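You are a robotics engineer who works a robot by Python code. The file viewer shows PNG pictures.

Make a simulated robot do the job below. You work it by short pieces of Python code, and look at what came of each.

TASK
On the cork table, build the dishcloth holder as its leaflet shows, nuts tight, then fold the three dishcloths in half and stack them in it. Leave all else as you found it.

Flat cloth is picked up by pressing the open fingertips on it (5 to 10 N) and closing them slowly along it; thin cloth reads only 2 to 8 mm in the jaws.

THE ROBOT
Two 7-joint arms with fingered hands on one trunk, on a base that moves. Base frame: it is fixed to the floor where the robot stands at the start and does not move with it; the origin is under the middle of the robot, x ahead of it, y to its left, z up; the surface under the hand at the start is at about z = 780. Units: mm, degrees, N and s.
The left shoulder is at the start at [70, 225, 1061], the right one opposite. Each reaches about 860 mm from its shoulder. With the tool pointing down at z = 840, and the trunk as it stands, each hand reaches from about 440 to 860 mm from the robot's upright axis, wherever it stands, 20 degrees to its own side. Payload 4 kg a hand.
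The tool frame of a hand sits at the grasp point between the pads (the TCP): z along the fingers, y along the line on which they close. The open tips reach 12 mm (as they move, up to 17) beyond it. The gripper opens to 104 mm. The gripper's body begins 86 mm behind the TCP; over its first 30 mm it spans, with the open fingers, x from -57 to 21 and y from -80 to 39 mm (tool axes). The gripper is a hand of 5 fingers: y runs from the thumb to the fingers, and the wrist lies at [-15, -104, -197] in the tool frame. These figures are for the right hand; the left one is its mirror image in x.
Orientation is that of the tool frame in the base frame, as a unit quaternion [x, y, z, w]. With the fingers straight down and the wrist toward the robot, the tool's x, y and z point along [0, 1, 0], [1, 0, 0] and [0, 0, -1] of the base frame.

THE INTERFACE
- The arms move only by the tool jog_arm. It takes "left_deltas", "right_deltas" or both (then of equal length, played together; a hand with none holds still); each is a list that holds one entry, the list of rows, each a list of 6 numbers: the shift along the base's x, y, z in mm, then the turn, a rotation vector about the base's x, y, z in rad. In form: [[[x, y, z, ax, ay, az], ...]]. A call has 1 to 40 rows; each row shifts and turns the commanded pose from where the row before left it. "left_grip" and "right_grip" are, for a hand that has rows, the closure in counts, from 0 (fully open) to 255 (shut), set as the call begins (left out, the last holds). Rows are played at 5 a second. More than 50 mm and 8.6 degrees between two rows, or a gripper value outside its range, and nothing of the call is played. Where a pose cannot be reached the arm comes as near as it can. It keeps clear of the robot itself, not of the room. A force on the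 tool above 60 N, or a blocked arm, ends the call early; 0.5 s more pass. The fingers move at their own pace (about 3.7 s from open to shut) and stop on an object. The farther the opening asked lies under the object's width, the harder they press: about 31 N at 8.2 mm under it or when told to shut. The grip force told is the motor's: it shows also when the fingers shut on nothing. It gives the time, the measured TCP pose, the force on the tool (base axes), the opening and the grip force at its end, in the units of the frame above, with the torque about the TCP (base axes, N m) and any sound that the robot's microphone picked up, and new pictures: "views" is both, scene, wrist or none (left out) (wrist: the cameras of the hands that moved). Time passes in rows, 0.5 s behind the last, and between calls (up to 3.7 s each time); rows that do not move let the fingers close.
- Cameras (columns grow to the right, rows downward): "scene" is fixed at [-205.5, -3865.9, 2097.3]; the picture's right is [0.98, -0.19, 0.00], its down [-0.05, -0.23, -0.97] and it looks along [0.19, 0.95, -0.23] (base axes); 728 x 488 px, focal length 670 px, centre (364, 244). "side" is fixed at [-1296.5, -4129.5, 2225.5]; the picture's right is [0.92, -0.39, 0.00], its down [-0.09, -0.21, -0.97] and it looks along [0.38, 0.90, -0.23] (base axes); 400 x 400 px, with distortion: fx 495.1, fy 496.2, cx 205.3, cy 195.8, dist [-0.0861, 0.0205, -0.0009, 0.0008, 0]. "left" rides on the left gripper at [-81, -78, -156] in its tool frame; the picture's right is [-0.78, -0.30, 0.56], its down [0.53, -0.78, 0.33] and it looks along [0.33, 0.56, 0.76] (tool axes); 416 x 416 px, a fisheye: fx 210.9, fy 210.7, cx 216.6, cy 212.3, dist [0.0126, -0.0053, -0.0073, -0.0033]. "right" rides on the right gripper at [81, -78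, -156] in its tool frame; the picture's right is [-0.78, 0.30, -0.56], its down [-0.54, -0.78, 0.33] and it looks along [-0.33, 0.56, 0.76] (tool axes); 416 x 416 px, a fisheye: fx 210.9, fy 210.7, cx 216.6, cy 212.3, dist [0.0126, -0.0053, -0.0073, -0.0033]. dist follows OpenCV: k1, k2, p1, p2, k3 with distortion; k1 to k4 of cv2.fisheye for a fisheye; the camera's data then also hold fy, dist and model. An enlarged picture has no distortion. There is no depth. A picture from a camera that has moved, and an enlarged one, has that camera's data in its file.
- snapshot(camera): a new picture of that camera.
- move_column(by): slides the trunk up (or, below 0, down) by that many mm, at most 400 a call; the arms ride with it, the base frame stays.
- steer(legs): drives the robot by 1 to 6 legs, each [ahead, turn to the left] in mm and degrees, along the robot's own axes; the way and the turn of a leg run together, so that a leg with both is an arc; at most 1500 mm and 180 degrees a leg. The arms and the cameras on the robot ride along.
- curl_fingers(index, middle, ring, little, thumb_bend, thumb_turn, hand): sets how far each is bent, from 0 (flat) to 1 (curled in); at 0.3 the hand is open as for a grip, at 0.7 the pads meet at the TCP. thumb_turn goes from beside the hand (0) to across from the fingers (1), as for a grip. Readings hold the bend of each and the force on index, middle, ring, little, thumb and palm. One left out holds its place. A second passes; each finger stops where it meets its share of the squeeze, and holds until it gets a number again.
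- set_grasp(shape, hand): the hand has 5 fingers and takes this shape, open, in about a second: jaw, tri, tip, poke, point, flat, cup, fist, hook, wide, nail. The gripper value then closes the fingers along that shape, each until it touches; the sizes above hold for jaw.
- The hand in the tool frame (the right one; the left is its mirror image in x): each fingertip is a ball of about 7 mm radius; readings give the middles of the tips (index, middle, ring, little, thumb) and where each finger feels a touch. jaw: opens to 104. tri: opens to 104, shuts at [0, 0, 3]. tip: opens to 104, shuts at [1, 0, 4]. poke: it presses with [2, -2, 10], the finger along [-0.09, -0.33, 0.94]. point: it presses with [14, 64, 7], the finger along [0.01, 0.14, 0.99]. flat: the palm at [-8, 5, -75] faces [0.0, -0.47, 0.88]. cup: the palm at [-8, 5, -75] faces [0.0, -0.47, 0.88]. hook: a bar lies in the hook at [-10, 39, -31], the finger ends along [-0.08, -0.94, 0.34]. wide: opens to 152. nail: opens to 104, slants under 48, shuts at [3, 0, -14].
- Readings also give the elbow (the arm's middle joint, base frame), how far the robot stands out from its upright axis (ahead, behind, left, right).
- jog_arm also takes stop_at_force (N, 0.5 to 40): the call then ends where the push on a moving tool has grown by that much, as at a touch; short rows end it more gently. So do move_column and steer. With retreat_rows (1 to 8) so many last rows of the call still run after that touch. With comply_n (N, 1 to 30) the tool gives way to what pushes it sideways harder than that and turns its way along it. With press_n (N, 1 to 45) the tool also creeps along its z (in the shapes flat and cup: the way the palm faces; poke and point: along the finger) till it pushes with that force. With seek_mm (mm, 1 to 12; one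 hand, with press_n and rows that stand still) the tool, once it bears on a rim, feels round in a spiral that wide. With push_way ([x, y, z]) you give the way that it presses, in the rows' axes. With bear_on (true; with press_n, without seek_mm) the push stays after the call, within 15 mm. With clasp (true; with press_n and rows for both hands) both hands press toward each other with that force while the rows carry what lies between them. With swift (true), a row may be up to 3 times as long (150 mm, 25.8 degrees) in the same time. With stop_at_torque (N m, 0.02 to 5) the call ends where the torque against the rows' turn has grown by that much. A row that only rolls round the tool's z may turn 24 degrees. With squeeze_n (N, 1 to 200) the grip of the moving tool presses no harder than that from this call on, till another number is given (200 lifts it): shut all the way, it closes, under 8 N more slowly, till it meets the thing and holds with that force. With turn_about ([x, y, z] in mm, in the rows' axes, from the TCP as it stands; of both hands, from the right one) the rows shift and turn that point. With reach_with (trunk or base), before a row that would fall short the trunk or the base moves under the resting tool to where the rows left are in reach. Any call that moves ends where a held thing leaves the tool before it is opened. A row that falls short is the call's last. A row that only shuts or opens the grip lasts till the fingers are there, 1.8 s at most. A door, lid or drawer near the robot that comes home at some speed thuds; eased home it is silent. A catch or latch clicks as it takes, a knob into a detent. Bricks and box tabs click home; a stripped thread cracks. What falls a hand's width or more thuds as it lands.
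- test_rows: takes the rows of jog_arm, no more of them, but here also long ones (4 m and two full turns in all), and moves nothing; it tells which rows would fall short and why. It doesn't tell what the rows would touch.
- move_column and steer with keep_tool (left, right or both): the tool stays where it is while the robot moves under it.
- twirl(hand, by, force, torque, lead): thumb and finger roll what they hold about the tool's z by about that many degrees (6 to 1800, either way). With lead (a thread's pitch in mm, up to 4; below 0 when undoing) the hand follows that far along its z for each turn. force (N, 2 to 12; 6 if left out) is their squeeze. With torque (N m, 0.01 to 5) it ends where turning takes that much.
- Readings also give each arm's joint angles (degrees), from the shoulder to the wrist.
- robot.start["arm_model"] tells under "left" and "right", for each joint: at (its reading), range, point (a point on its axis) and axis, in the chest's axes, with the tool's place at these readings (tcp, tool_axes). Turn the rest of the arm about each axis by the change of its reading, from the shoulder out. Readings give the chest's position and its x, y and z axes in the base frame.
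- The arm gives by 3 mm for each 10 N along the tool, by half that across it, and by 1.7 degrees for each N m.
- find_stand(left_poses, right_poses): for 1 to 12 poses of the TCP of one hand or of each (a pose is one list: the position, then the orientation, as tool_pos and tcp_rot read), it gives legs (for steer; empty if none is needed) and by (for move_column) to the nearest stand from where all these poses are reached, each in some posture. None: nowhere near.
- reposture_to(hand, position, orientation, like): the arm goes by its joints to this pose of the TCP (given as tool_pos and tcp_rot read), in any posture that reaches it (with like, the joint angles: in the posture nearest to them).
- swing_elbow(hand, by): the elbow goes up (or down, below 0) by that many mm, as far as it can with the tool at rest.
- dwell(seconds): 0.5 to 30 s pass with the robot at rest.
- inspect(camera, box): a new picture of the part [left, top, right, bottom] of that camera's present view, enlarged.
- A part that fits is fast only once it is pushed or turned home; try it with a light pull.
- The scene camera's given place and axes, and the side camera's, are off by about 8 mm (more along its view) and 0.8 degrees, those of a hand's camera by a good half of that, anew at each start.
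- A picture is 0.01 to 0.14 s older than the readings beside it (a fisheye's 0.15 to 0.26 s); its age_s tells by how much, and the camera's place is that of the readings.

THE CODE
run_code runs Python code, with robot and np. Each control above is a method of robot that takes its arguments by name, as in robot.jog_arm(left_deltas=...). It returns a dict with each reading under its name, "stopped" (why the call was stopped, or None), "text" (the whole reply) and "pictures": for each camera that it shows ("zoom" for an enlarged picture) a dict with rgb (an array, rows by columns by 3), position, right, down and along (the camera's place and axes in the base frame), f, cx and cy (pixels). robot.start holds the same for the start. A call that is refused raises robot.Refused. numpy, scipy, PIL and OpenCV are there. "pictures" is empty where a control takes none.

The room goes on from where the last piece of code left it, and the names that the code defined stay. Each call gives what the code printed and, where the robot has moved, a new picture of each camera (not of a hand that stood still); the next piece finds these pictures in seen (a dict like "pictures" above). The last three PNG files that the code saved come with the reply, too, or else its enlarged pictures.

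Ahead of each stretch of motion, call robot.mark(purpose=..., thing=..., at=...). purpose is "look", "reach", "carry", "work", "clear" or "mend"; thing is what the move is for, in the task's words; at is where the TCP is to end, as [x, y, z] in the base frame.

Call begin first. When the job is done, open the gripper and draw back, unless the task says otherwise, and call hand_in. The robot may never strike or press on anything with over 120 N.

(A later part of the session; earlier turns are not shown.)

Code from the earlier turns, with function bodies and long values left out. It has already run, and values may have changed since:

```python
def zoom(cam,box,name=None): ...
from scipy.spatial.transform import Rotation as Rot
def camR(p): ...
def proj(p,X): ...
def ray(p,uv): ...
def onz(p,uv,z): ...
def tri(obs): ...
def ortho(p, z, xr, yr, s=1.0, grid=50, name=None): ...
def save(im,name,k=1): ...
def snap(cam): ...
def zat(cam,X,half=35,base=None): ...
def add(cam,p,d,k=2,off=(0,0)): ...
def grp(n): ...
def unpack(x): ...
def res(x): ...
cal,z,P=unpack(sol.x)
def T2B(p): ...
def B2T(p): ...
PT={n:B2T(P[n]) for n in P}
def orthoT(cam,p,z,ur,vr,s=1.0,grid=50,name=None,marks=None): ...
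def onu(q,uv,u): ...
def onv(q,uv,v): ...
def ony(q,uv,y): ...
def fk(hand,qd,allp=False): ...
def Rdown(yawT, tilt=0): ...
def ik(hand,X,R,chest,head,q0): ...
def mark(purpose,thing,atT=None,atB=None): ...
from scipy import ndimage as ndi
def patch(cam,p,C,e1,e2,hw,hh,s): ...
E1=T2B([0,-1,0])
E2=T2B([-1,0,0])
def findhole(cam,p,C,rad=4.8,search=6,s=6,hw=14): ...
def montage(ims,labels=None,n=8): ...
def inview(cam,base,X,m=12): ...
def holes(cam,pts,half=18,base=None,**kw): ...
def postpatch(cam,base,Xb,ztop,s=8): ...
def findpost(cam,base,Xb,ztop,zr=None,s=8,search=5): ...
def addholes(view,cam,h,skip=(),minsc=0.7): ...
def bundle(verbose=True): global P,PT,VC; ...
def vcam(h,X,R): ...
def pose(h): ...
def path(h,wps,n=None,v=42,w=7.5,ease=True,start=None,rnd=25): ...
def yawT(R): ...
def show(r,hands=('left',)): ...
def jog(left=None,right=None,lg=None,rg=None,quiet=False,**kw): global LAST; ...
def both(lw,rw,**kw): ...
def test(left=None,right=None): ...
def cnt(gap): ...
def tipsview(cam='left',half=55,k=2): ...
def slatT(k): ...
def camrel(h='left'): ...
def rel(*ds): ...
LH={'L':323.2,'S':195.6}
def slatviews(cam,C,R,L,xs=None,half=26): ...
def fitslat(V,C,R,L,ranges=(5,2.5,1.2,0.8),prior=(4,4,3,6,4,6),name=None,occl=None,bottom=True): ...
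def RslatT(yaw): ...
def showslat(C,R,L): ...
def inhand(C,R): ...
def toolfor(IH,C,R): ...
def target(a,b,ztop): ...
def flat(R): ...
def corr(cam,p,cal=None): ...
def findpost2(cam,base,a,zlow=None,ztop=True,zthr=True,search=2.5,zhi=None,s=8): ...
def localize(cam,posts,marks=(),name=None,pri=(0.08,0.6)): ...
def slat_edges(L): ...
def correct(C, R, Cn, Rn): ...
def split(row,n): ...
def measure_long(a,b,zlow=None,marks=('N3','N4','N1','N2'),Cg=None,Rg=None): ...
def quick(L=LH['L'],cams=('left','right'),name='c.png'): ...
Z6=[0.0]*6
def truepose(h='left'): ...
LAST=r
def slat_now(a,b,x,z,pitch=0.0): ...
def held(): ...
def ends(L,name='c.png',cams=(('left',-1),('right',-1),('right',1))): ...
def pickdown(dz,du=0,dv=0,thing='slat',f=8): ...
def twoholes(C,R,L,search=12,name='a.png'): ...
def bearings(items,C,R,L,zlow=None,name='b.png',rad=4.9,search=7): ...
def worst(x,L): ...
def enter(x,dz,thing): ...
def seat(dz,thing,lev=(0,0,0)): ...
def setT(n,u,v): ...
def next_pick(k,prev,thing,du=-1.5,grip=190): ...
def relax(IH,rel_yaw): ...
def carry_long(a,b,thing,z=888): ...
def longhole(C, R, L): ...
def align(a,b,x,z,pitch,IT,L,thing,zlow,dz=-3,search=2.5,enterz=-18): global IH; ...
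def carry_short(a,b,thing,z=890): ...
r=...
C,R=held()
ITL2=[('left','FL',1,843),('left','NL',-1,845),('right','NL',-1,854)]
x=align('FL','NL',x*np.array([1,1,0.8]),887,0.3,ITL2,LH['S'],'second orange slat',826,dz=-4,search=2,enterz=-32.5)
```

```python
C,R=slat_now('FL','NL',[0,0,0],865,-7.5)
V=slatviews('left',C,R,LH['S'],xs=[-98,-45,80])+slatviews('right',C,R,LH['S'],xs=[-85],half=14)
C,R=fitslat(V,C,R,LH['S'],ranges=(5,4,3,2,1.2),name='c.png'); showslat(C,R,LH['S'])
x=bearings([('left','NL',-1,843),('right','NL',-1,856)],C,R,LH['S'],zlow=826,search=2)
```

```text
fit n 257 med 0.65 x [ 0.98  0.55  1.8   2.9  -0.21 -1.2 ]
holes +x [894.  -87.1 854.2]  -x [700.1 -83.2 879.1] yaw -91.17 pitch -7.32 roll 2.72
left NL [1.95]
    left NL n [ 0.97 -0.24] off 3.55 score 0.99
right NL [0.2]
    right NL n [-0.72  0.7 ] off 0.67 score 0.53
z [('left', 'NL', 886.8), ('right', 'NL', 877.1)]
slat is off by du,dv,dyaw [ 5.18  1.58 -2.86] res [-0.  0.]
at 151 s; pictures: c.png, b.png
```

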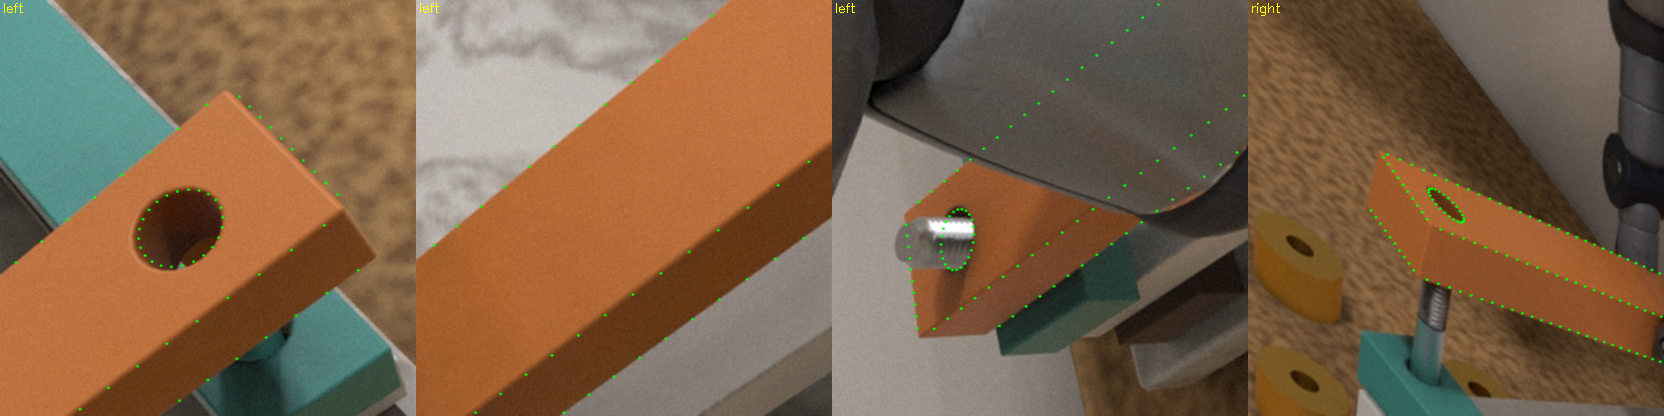

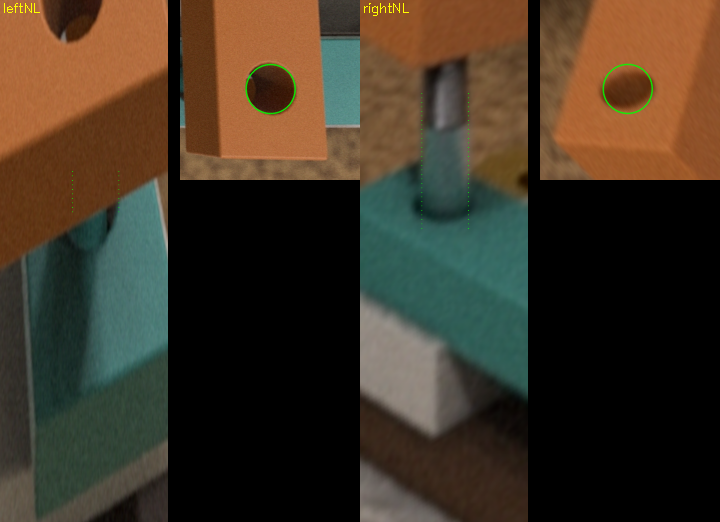

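```python
IH=inhand(C,R)
Cn=T2B([795.9,-86.1,876.8]); 
Rn=Rot.from_euler('z',1.15,degrees=True).as_matrix()@Rot.from_rotvec(T2B([0,-np.radians(5.0),0])).as_matrix()@R
row=correct(C,R,Cn,Rn); print(B2T(row[:3]).round(1),np.degrees(B2T(row[3:])).round(1))
X,_=pose('left'); mark('mend','second orange slat',atB=X+row[:3])
rows=split(row,4); 
r=jog(rows,stop_at_force=8)
C,R=held()
V=slatviews('left',C,R,LH['S'],xs=[-98,-45,80])+slatviews('right',C,R,LH['S'],xs=[-85],half=14)
C,R=fitslat(V,C,R,LH['S'],ranges=(5,4,3,2,1.2),name='c.png'); showslat(C,R,LH['S'])
x=bearings([('left','FL',1,841),('left','NL',-1,843),('right','NL',-1,854)],C,R,LH['S'],zlow=826,search=2)
```

```text
[-1.2 -1.   9.9] [ 0.1 -5.   1.1]
t 152.1 stopped None []
left T [793.8 -87.  872.9] yaw -92.92 zax [ 0.087  0.005 -0.996] F [ 1.3  1.1 -7. ] gap 12.9 gf 21.5 ff [12.6, 5.4, 0.3, 0.0, 18.1, 0.0]
   tips [[-4.6, 13.9, 3.6], [10.6, 14.0, 5.3], [26.6, 10.6, -0.9], [42.0, 11.4, -13.0], [0.9, -16.9, 2.6]] q [82.0, 60.0, -78.0, 99.0, 103.0, -63.0, -36.0] elb [ 630.  277. 1043.] chestz 1063.4
fit n 154 med 1.49 x [ 0.34 -0.38  0.03 -1.91 -0.87  3.1 ]
holes +x [894.4 -80.2 869.5]  -x [699.1 -90.8 874.3] yaw -86.88 pitch -1.38 roll 1.44
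left FL [1.25]
    left FL n [0.4  0.91] off 8.69 score 0.4
left NL [0.3]
    left NL n [ 1.   -0.05] off 3.8 score 0.87
right NL [0.15]
    right NL n [-0.72  0.69] off -0.51 score 0.15
z [('left', 'FL', 857.8), ('left', 'NL', 889.7), ('right', 'NL', 867.1)]
slat is off by du,dv,dyaw [3.86 5.62 1.31] res [ 0.  0. -0.]
at 152 s; pictures: scene, left, side, c.png, b.png
```

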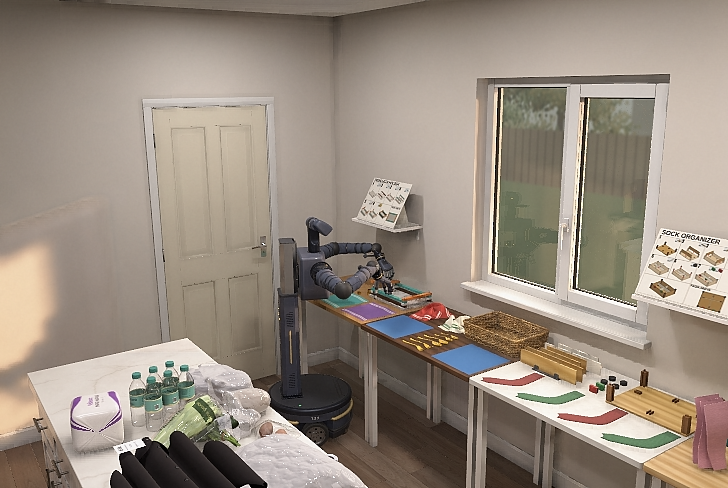

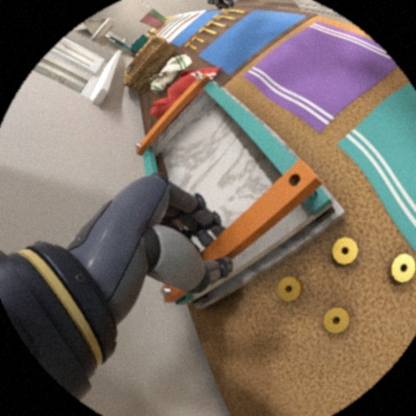

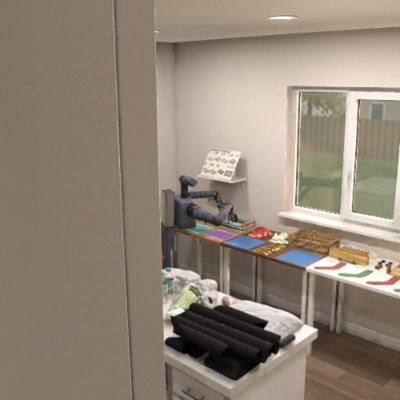

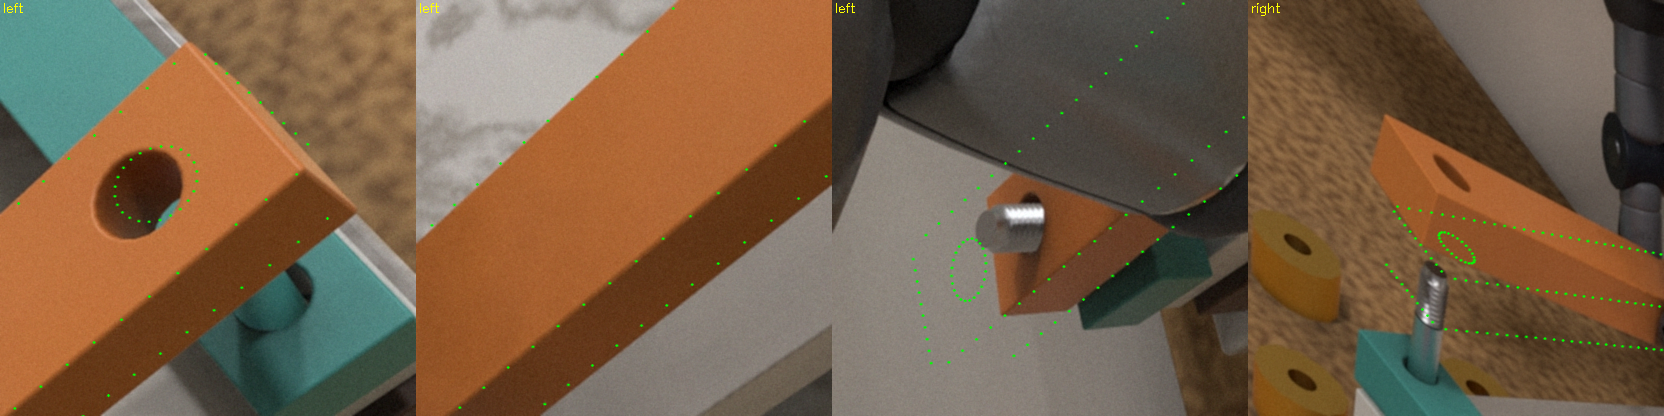

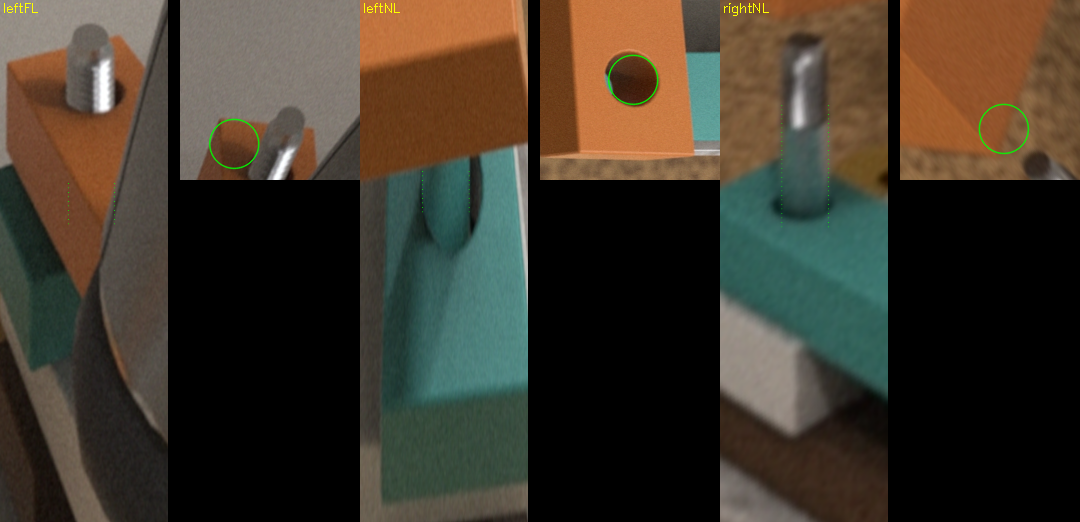

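```python
def fit_short(C,R,name='c.png',rg=(6,5,4,3,2,1.2)):
    V=slatviews('left',C,R,LH['S'],xs=[-98,-45,80],half=30)+slatviews('right',C,R,LH['S'],xs=[-85],half=14)
    C,R=fitslat(V,C,R,LH['S'],ranges=rg,name=name); showslat(C,R,LH['S'])
    print('near hole bottom',B2T(C+R@[-LH['S']/2,0,-13.5]).round(1),'post',PT['tNL'].round(1)); return C,R
C,R=slat_now('FL','NL',[2,0,0],873,-11)
C,R=fit_short(C,R)
for cam,a in (('left','NL'),('right','NL')): findpost2(cam,snap(cam),a,zlow=826,zhi=846,ztop=False,zthr=False,search=2)
print(LAST.get('left_touch'))
```

```text
fit n 258 med 0.68 x [-0.23  0.06 -2.12  4.18 -1.74 -1.03]
holes +x [893.7 -87.4 855.2]  -x [700.7 -83.9 886.8] yaw -91.06 pitch -9.3 roll 3.94
near hole bottom [698.5 -82.9 873.5] post [698.  -85.8 864.2]
left NL [0.35]
right NL [0.35]
[[-4.5, 9.6, 3.2], [11.0, 10.4, 3.3], None, None, [1.3, -11.2, 2.9]]
at 152 s; pictures: c.png
```

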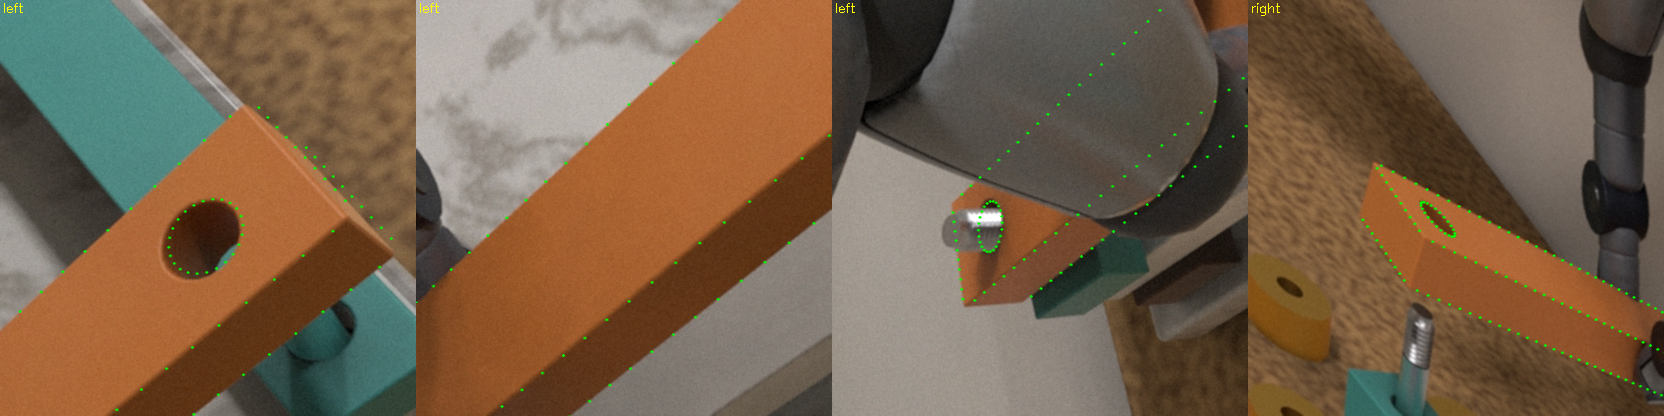

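```python
mark('mend','second orange slat',(793.8,-88.3,870.5))
r=jog(rel((0,0,-3),(0,-0.4,-2.5,0,0,0.25),(0,-0.6,-1.2,0,0,0.3),(0,-0.3,-0.3,0,0,0.2)),stop_at_force=12)
C,R=slat_now('FL','NL',[1.3,0,0],868.5,-8.2)
C,R=fit_short(C,R)
save(zat('left',C+R@[-98,0,-6],16)['rgb'],'a.png',1.5)
```

```text
t 153.1 stopped None []
left T [793.4 -89.7 871. ] yaw -92.46 zax [ 0.089  0.002 -0.996] F [ 0.   0.1 -0.1] gap 13.4 gf 22.5 ff [13.0, 5.8, 1.3, 0.0, 19.6, 0.1]
   tips [[-3.9, 13.9, 4.3], [10.6, 14.0, 5.3], [27.2, 10.1, -1.1], [42.0, 11.4, -13.0], [0.9, -16.9, 2.6]] q [82.0, 60.0, -78.0, 99.0, 103.0, -62.0, -36.0] elb [ 631.  276. 1041.] chestz 1063.5
fit n 260 med 0.64 x [ 0.22 -2.35  1.2   3.37  0.81  0.09]
holes +x [894.1 -87.8 854.3]  -x [700.9 -88.3 885. ] yaw -89.84 pitch -9.01 roll 3.34
near hole bottom [698.8 -87.5 871.7] post [698.  -85.8 864.2]
at 153 s; pictures: scene, side, c.png, a.png
```

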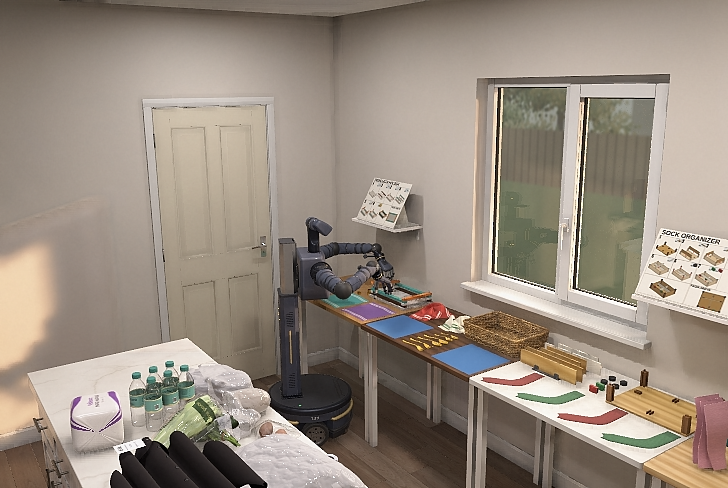

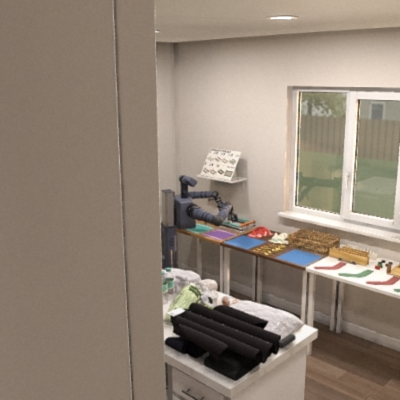

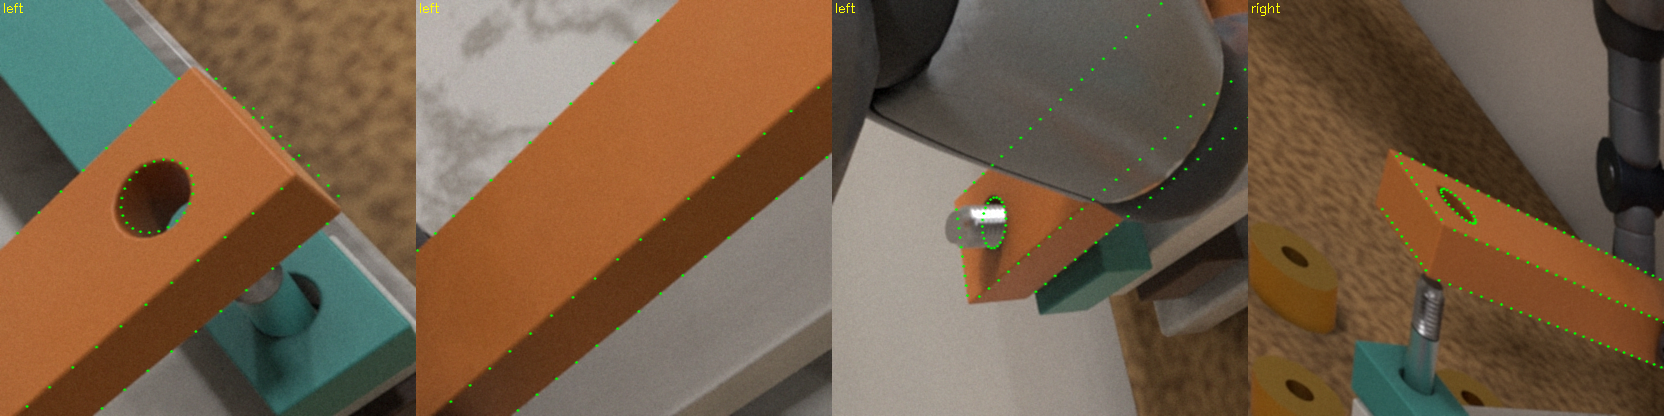

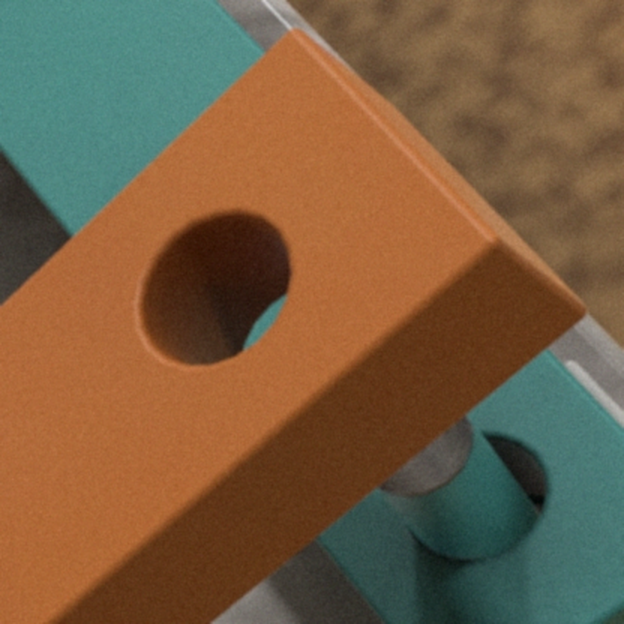

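```python
def nearhole(C,R,a='NL',sg=-1,L=LH['S'],zl=826,zh={'left':846,'right':856}):
    global E1,E2
    e1,e2=E1,E2; E1,E2=-R[:,1],-R[:,0]; A=[];b=[];ims=[]
    H=C+R@[sg*L/2,0,0]
    for cam in ('left','right'):
        base=snap(cam); o,vis=findpost2(cam,base,a,zlow=zl,zhi=zh[cam],ztop=False,zthr=False,search=2)
        q=corr(cam,o[0][1]); dp=ray(q,o[0][3]); n=np.array([-dp[1],dp[0],0]); n/=np.linalg.norm(n)
        p=zat(cam,H,24 if cam=='left' else 14,corr(cam,base)); uv,X,sc,v2=findhole(cam,p,H,5.0,search=5,s=8)
        A.append(B2T(n)[:2]); b.append((X-q['position'])@n); ims+=[vis[60:400],v2]; print(cam,round(b[-1],2),round(sc,2))
    E1,E2=e1,e2; save(montage(ims),'b.png')
    x=np.linalg.solve(A,b); print('top offset',x.round(2),'bottom (pitch only)',(x+[13.5*R[2,0],0]).round(2)); return x
x=nearhole(C,R)
```

```text
left NL [-0.1]
left 3.54 0.95
right NL [0.35]
right -2.79 0.64
top offset [ 3.53 -0.36] bottom (pitch only) [ 1.42 -0.36]
at 153 s; pictures: b.png
```

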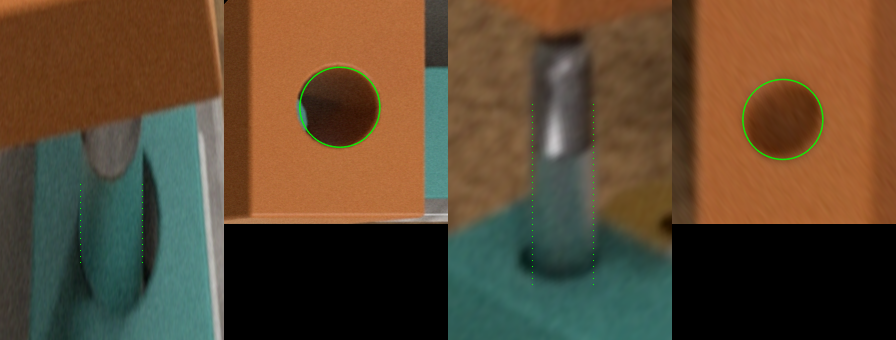

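```python
mark('carry','second orange slat',(792.6,-89.7,862))
r=jog(rel((-0.3,0,-1.5),(-0.3,0,-2),(-0.2,0,-2),(0,0,-2),(0,0,-2)),stop_at_force=8)
def corners(name='c.png',items=(('left','NL'),('left','FL'),('right','NL'),('right','FL'))):
    save(montage([zat(c,P['t'+a]-[0,0,8],26 if c=='left' else 16)['rgb'] for c,a in items],n=4),name)
corners()
```

```text
t 154.4 stopped None []
left T [792.3 -89.  862.1] yaw -92.57 zax [ 0.096  0.001 -0.995] F [0.9 1.6 2.9] gap 12.9 gf 21.9 ff [10.7, 5.5, 8.7, 0.0, 19.6, 0.0]
   tips [[-6.1, 13.7, 4.2], [10.6, 14.0, 5.3], [27.2, 10.1, -1.1], [42.0, 11.4, -13.0], [-0.5, -17.3, 2.9]] q [81.0, 60.0, -78.0, 100.0, 102.0, -61.0, -36.0] elb [ 629.  277. 1038.] chestz 1063.5
at 154 s; pictures: scene, left, side, c.png
```

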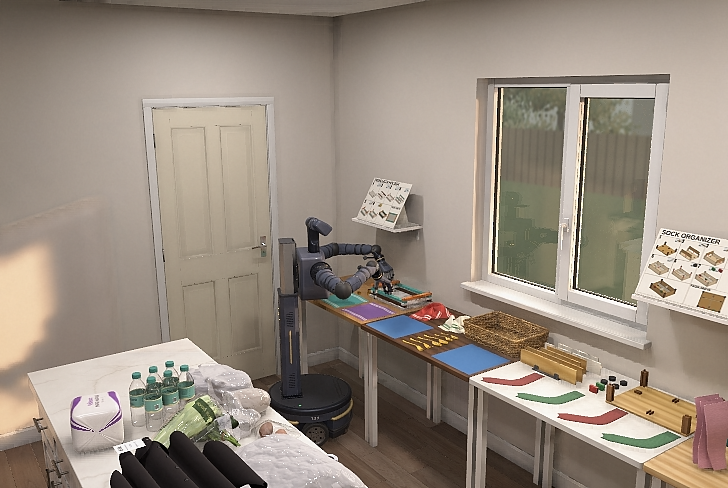

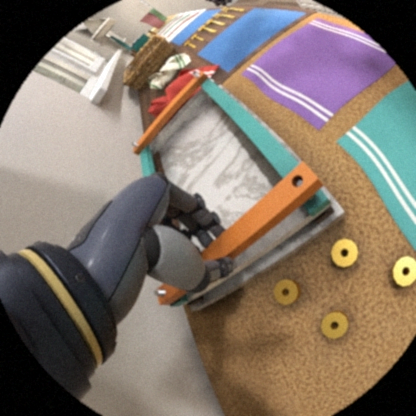

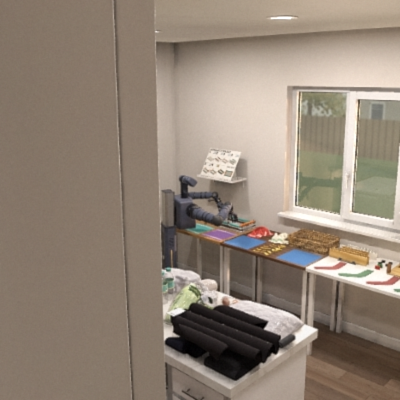

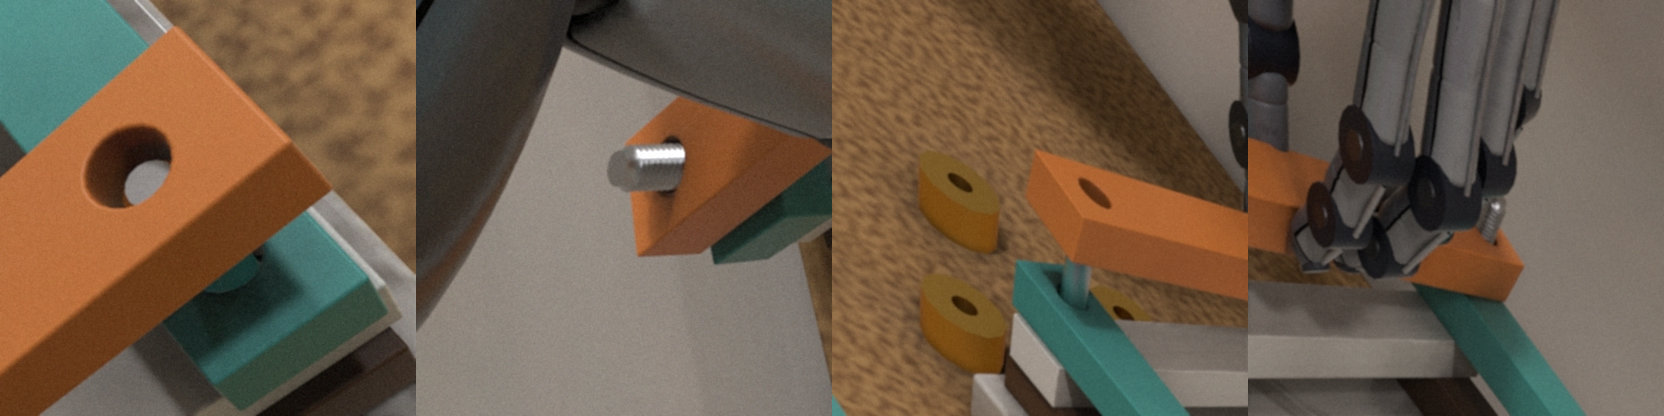

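```python
mark('carry','second orange slat',(792.3,-89,852))
r=jog(rel((-0.1,0,-2.2),(-0.1,0,-2.2),(0,0,-2.2),(0,0,-2),(0,0,-1.5),(0,0,-1)),stop_at_force=9)
corners()
```

```text
t 155.7 stopped None []
left T [791.6 -89.3 855.1] yaw -92.69 zax [ 0.106 -0.002 -0.994] F [ 0.4  2.1 10.1] gap 12.6 gf 21.8 ff [11.0, 4.5, 14.2, 0.0, 21.5, 0.1]
   tips [[-6.7, 14.6, 3.7], [10.6, 14.0, 5.3], [27.1, 10.1, -1.9], [42.0, 11.4, -13.0], [-0.7, -18.1, 3.6]] q [80.0, 60.0, -78.0, 100.0, 101.0, -59.0, -37.0] elb [ 629.  278. 1035.] chestz 1063.6
at 156 s; pictures: scene, left, side, c.png
```

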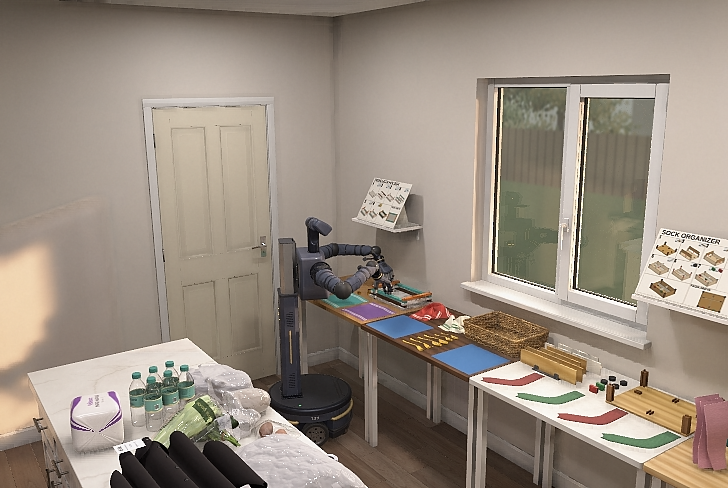

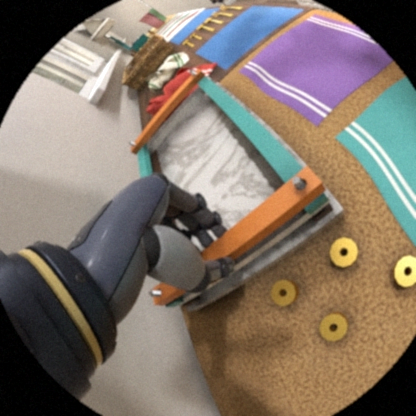

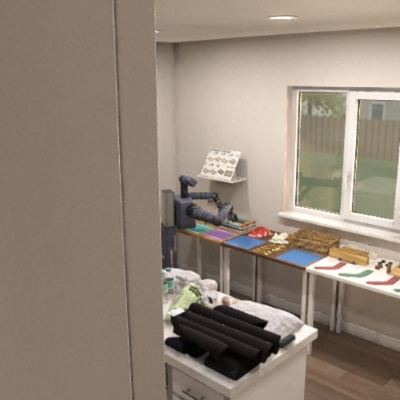

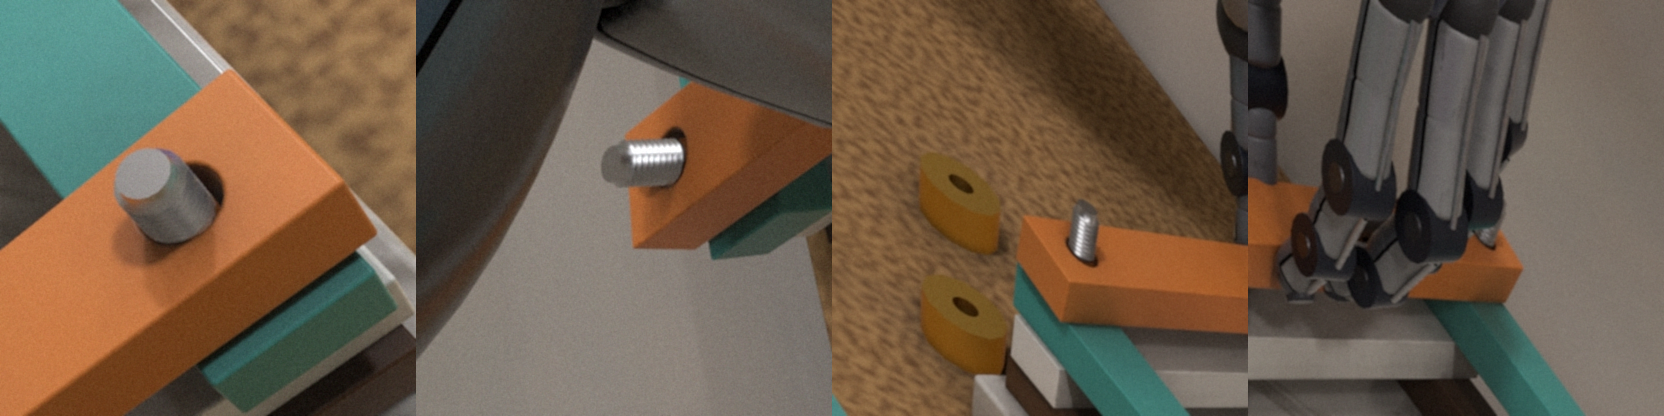

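```python
X0,R0=pose('left')
mark('clear','second orange slat',atB=X0+[0,0,2])
r=jog(rel((0,0,2),(0,0,2),(0,0,0),(0,0,0)),lg=182,quiet=True); print(r['left_finger_gap'],r['left_finger forces'],r['left_wrist_force'])
X0,R0=pose('left'); g=np.array([PT['N4'][0],PT['N4'][1]+3,880])
rows=path('left',[(X0+[0,0,38],None),(T2B(g+[0,-15,18]),Rdown(-40)),(T2B(g),Rdown(2))],v=30,w=7.8); t=test(rows)
if t['text'].startswith('every row'):
    mark('reach','nut',g); r=jog(rows)
    r=robot.set_grasp(shape='tip',hand='left'); LAST=r; show(r)
    hl,i1,l1=holes('left',{n:P[n] for n in ('N1','N2','N3','N4')},half=24)
    save(montage([zat('right',P['t'+a]-[0,0,25],22)['rgb'] for a in ('NL','FL','NR','FR')],n=4),'c.png')
```

```text
29.4 [0.1, 0.0, 0.0, 0.1, 0.0, 0.0] [-0.2, 0.3, 1.4]
every row is in reach
left fingertips at the last pose, as now bent (base frame): [[749.0, 282.0, 876.0], [741.0, 297.0, 876.0], [734.0, 312.0, 880.0], [730.0, 326.0, 893.0], [704.0, 267.0, 877.0]]
t 160.6 stopped None []
left T [776.5 -28.2 879.7] yaw 2.48 zax [-0.003  0.001 -1.   ] F [-0.1 -0.1  0.7] gap 30.0 gf 0.1 ff [0.0, 0.0, 0.1, 0.0, 0.0, 0.0]
   tips [[-5.8, 21.7, 4.1], [11.2, 21.9, 4.4], [27.0, 21.8, -0.1], [41.4, 24.0, -13.9], [-0.3, -23.2, 2.3]] q [86.0, 63.0, -83.0, 124.0, 54.0, -92.0, 85.0] elb [ 623.  288. 1055.] chestz 1063.6
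t 161.5 stopped None []
left T [776.5 -28.3 880.2] yaw 2.32 zax [-0.004  0.002 -1.   ] F [-0.2 -0.   0.9] gap 99.1 gf 0.0 ff [0.1, 0.0, 0.1, 0.0, 0.1, 0.1]
   tips [[-1.0, 58.1, 2.6], [8.4, -2.7, -42.9], [24.8, -8.1, -52.1], [36.8, -8.2, -56.4], [-0.8, -58.4, 1.5]] q [86.0, 63.0, -83.0, 124.0, 54.0, -92.0, 85.0] elb [ 623.  288. 1055.] chestz 1063.6
left N1 [658.5  20.4 792.1] [-0.2 -0.6] 0.98
left N2 [701.7 -33.  792.1] [-0.2 -0.5] 1.12
left N3 [749.9  20.1 792.1] [ 3.9 -6.1] 0.37
left N4 [776.6 -31.8 792.1] [-0.1 -0.7] 0.96
at 162 s; pictures: scene, left, side, c.png
```

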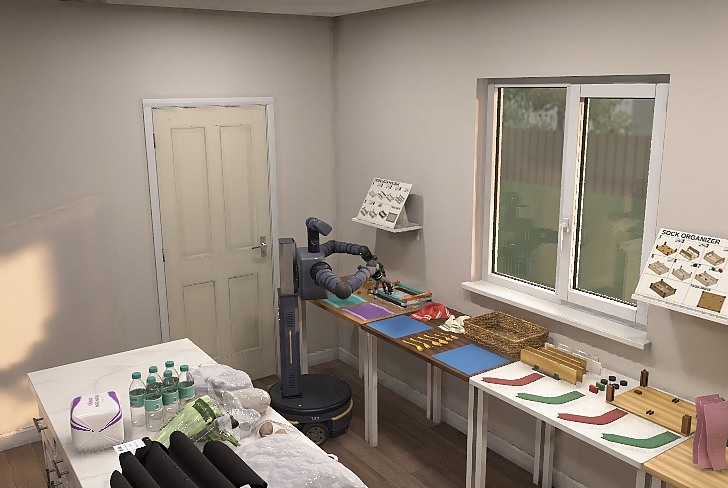

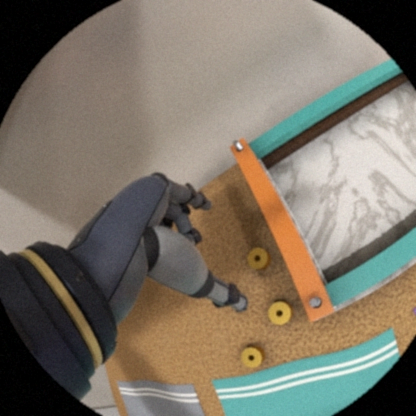

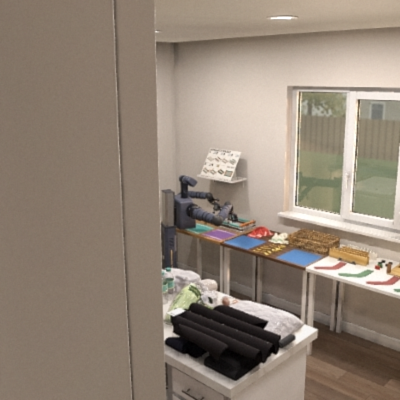

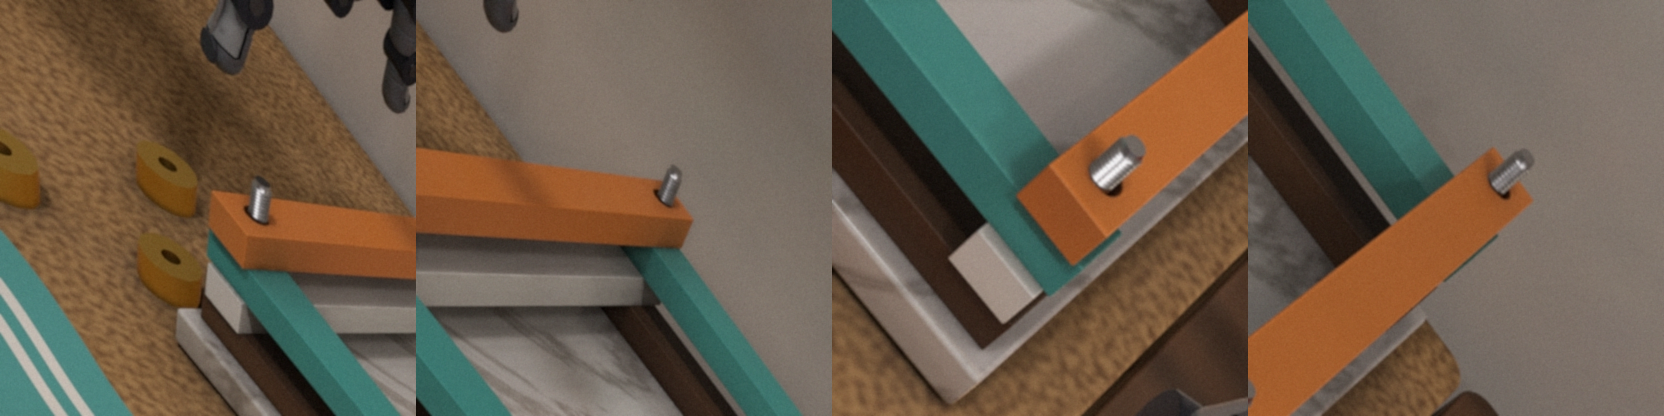

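```python
def nutangle(cam,C,base=None):
    base=base or snap(cam); p=zat(cam,C,24,corr(cam,base)); s=8; hw=18
    im=patch(cam,p,C,E1,E2,hw,hw,s); g=ndi.gaussian_filter(im.astype(float),(1.2,1.2,0))
    best=[]
    for a in np.arange(0,30,1.0):
        for ap in np.arange(13,14.3,0.1):
            an=np.radians(a+30*np.arange(12))[:,None]; t=np.linspace(-3,3,7)[None]
            def sm(rr):
                u=rr*np.cos(an)-t*np.sin(an); v=rr*np.sin(an)+t*np.cos(an)
                return np.stack([ndi.map_coordinates(g[...,k],[(hw-u)*s-.5,(hw-v)*s-.5],order=1) for k in range(3)],-1)
            best.append((np.sqrt(np.linalg.norm(sm(ap+.2)-sm(ap-.2),axis=-1)).mean(),a,ap))
    sc,a,ap=max(best); return a,ap,im
ims=[]
for n in ('N1','N2','N4'):
    a,ap,im=nutangle('left',hl[n][2]); print(n,'flat normal at',a,'apothem',ap); ims.append(im)
save(montage(ims),'a.png')
for a,ys in (('FR',(-35,-45,-60)),('NR',(-45,-70,-90)),('FL',(0,-20,-45)),('NL',(0,-20,-45))):
    for y in ys:
        q,e,mg,el=ik('left',P['t'+a]+[0,0,14],Rdown(y),np.array(LAST['chest position']),0,np.array(LAST['left_joint angles']))
        print(a,y,q.round(0),round(e,1),round(mg))
for n in ('N1','N2','N3'):
    for y in (-30,0,25):
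        q,e,mg,el=ik('left',P[n],Rdown(y),np.array(LAST['chest position']),0,np.array(LAST['left_joint angles']))
        print(n,y,q.round(0),round(e,1),round(mg))
```

```text
N1 flat normal at 2.0 apothem 13.599999999999998
N2 flat normal at 11.0 apothem 13.599999999999998
N4 flat normal at 16.0 apothem 13.599999999999998
FR -35 [ 88.  -7. -77.  28.  62. -60.  26.] 0.0 16
FR -45 [ 88.  -6. -75.  26.  68. -58.  11.] 0.0 17
FR -60 [ 89. -13. -61.   8.  74. -58. -21.] 0.5 6
NR -45 [ 90.   7. -88.  84.  59. -71.  60.] 0.0 30
NR -70 [ 85.  10. -81.  81.  69. -63.  26.] 0.0 33
NR -90 [ 83.  10. -77.  74.  83. -63.  -5.] 0.0 33
FL 0 [ 90.  48. -88.  95.  55. -80.  73.] 0.0 35
FL -20 [ 83.  52. -78.  95.  59. -71.  48.] 0.0 44
FL -45 [ 79.  54. -72.  89.  75. -63.  13.] 0.0 52
NL 0 [ 105.   51. -104.  134.   60.  -92.  107.] 0.0 10
NL -20 [ 93.  60. -91. 135.  56. -83.  81.] 0.0 9
NL -45 [ 79.  66. -75. 133.  64. -70.  47.] 0.0 11
N1 -30 [ 103.   87. -123.  144.   40.  -57.   65.] 3.9 0
N1 0 [ 122.   63. -147.  144.   39.  -74.  115.] 15.4 0
N1 25 [  86.   63. -106.  144.   45. -105.  129.] 0.0 0
N2 -30 [ 59.  73. -73. 136.  43. -67.  62.] 0.0 8
N2 0 [ 75.  63. -90. 136.  38. -91.  98.] 0.0 8
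N2 25 [  92.   51. -109.  132.   51. -100.  130.] 0.0 12
N3 -30 [ 45.  82. -57. 128.  51. -57.  48.] 0.0 16
N3 0 [ 61.  74. -74. 132.  39. -81.  84.] 0.0 12
N3 25 [ 81.  65. -95. 129.  44. -97. 113.] 0.0 15
at 162 s; pictures: a.png
```

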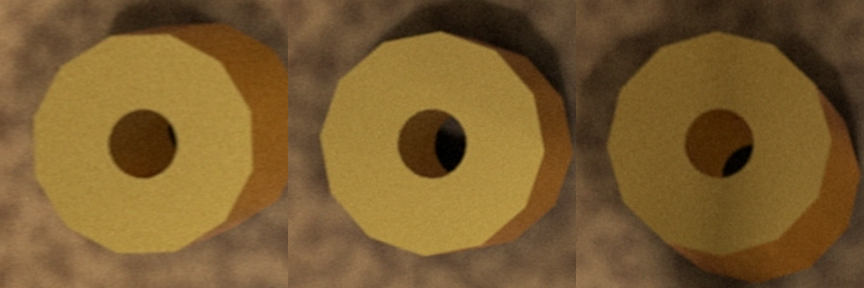

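```python
def nut_over(Xn,yaw,z):
    R=Rdown(yaw); X=np.array(Xn,float)+R@[0.8,0,0]; X[2]=z; return X,R
Xg,Rg=nut_over(hl['N4'][2],-14,812)
rows=path('left',[(Xg+[0,0,12],Rg),(Xg,Rg)],n=11,v=20)
mark('reach','nut',atB=Xg-[0,0,19]); r=jog(rows,lg=cnt(38))
save(tipsview(),'c.png')
h2,_,_=holes('left',{'N4':P['N4']},half=24)
```

```text
t 164.1 stopped None []
left T [777.7 -31.1 812.3] yaw -14.08 zax [ 0.001 -0.002 -1.   ] F [ 0.3 -0.7  0.6] gap 35.8 gf 0.3 ff [0.0, 0.0, 0.0, 0.1, 0.0, 0.0]
   tips [[-0.1, 26.0, 4.7], [9.0, -3.8, -47.4], [24.9, -6.2, -56.2], [36.7, -7.8, -62.7], [1.0, -26.6, 3.0]] q [80.0, 67.0, -89.0, 124.0, 47.0, -72.0, 73.0] elb [ 605.  309. 1038.] chestz 1063.4
left N4 [777.4 -32.2 792.1] [ 0.6 -1.1] 0.71
at 164 s; pictures: scene, left, side, c.png
```

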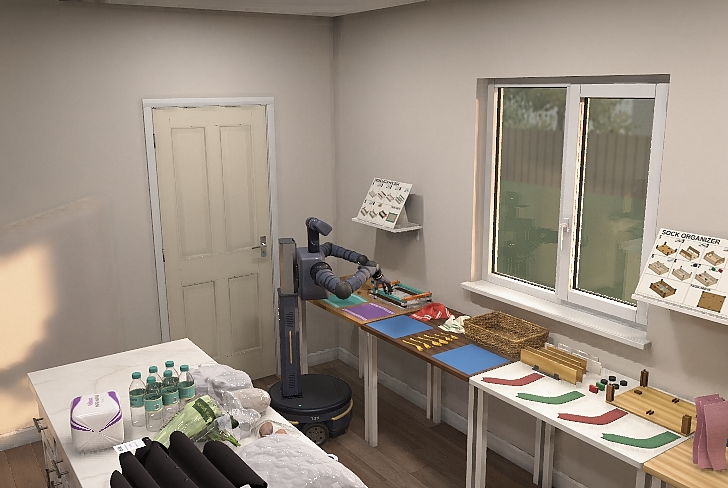

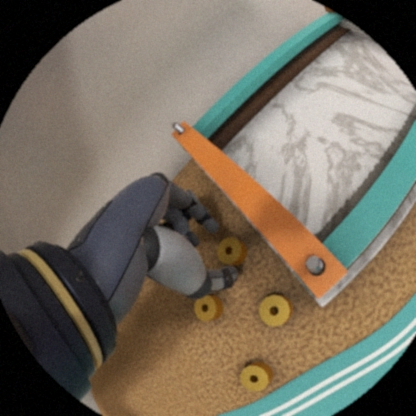

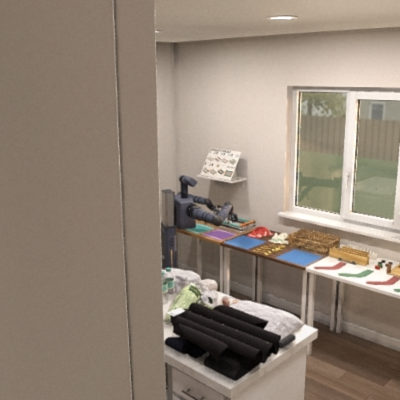

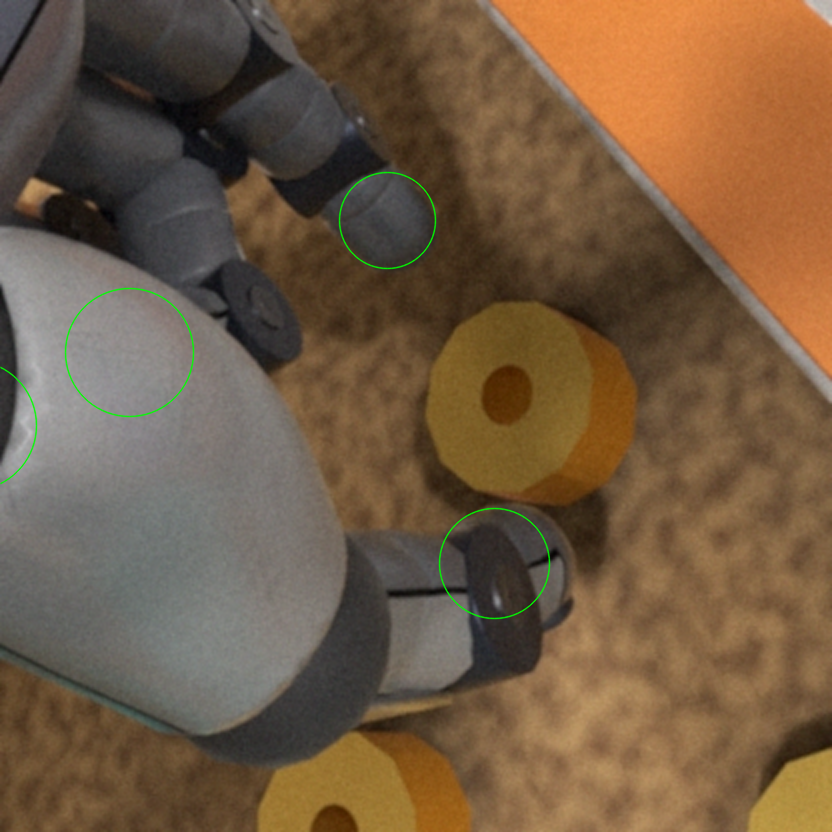

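```python
r=pickdown(-19.2,0,0,'nut')
if r['stopped'] is None and max(r['left_finger forces'])<3:
    r=jog([Z6],lg=255,squeeze_n=10); print(r.get('left_touch'))
    h2,i1,l1=holes('left',{'N4':P['N4']},half=24)
    X,Rt=pose('left'); NH=Rt.T@(h2['N4'][2]-X); print(NH)
save(tipsview(),'c.png')
```

```text
t 165.6 stopped None []
left T [777.6 -30.7 792.9] yaw -13.99 zax [ 0.002 -0.004 -1.   ] F [0.4 0.2 0.5] gap 35.8 gf 0.0 ff [0.0, 0.0, 0.0, 0.1, 0.0, 0.0]
   tips [[-0.1, 26.0, 4.7], [9.0, -3.8, -47.4], [24.9, -6.2, -56.2], [36.7, -7.8, -62.7], [1.0, -26.6, 3.0]] q [77.0, 67.0, -90.0, 123.0, 44.0, -70.0, 74.0] elb [ 605.  308. 1031.] chestz 1063.5
None
t 167.1 stopped None []
left T [777.5 -30.6 792.7] yaw -13.99 zax [ 0.001 -0.002 -1.   ] F [0.5 0.3 0.4] gap 20.2 gf 10.1 ff [10.4, 0.0, 0.1, 0.0, 10.3, 0.1]
   tips [[-0.2, 17.4, 3.9], [8.7, -3.9, -52.0], [24.4, -7.3, -59.9], [35.9, -7.7, -66.1], [-0.3, -18.7, 3.0]] q [77.0, 67.0, -90.0, 123.0, 44.0, -70.0, 74.0] elb [ 605.  308. 1031.] chestz 1063.4
[[-0.1, 13.0, 3.9], None, None, None, [-1.2, -13.1, 2.5]]
left N4 [776.5 -31.5 792.1] [-0.2 -0.4] 0.56
[-1.0695099  -0.76406491  0.64894855]
at 167 s; pictures: scene, left, side, c.png
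```

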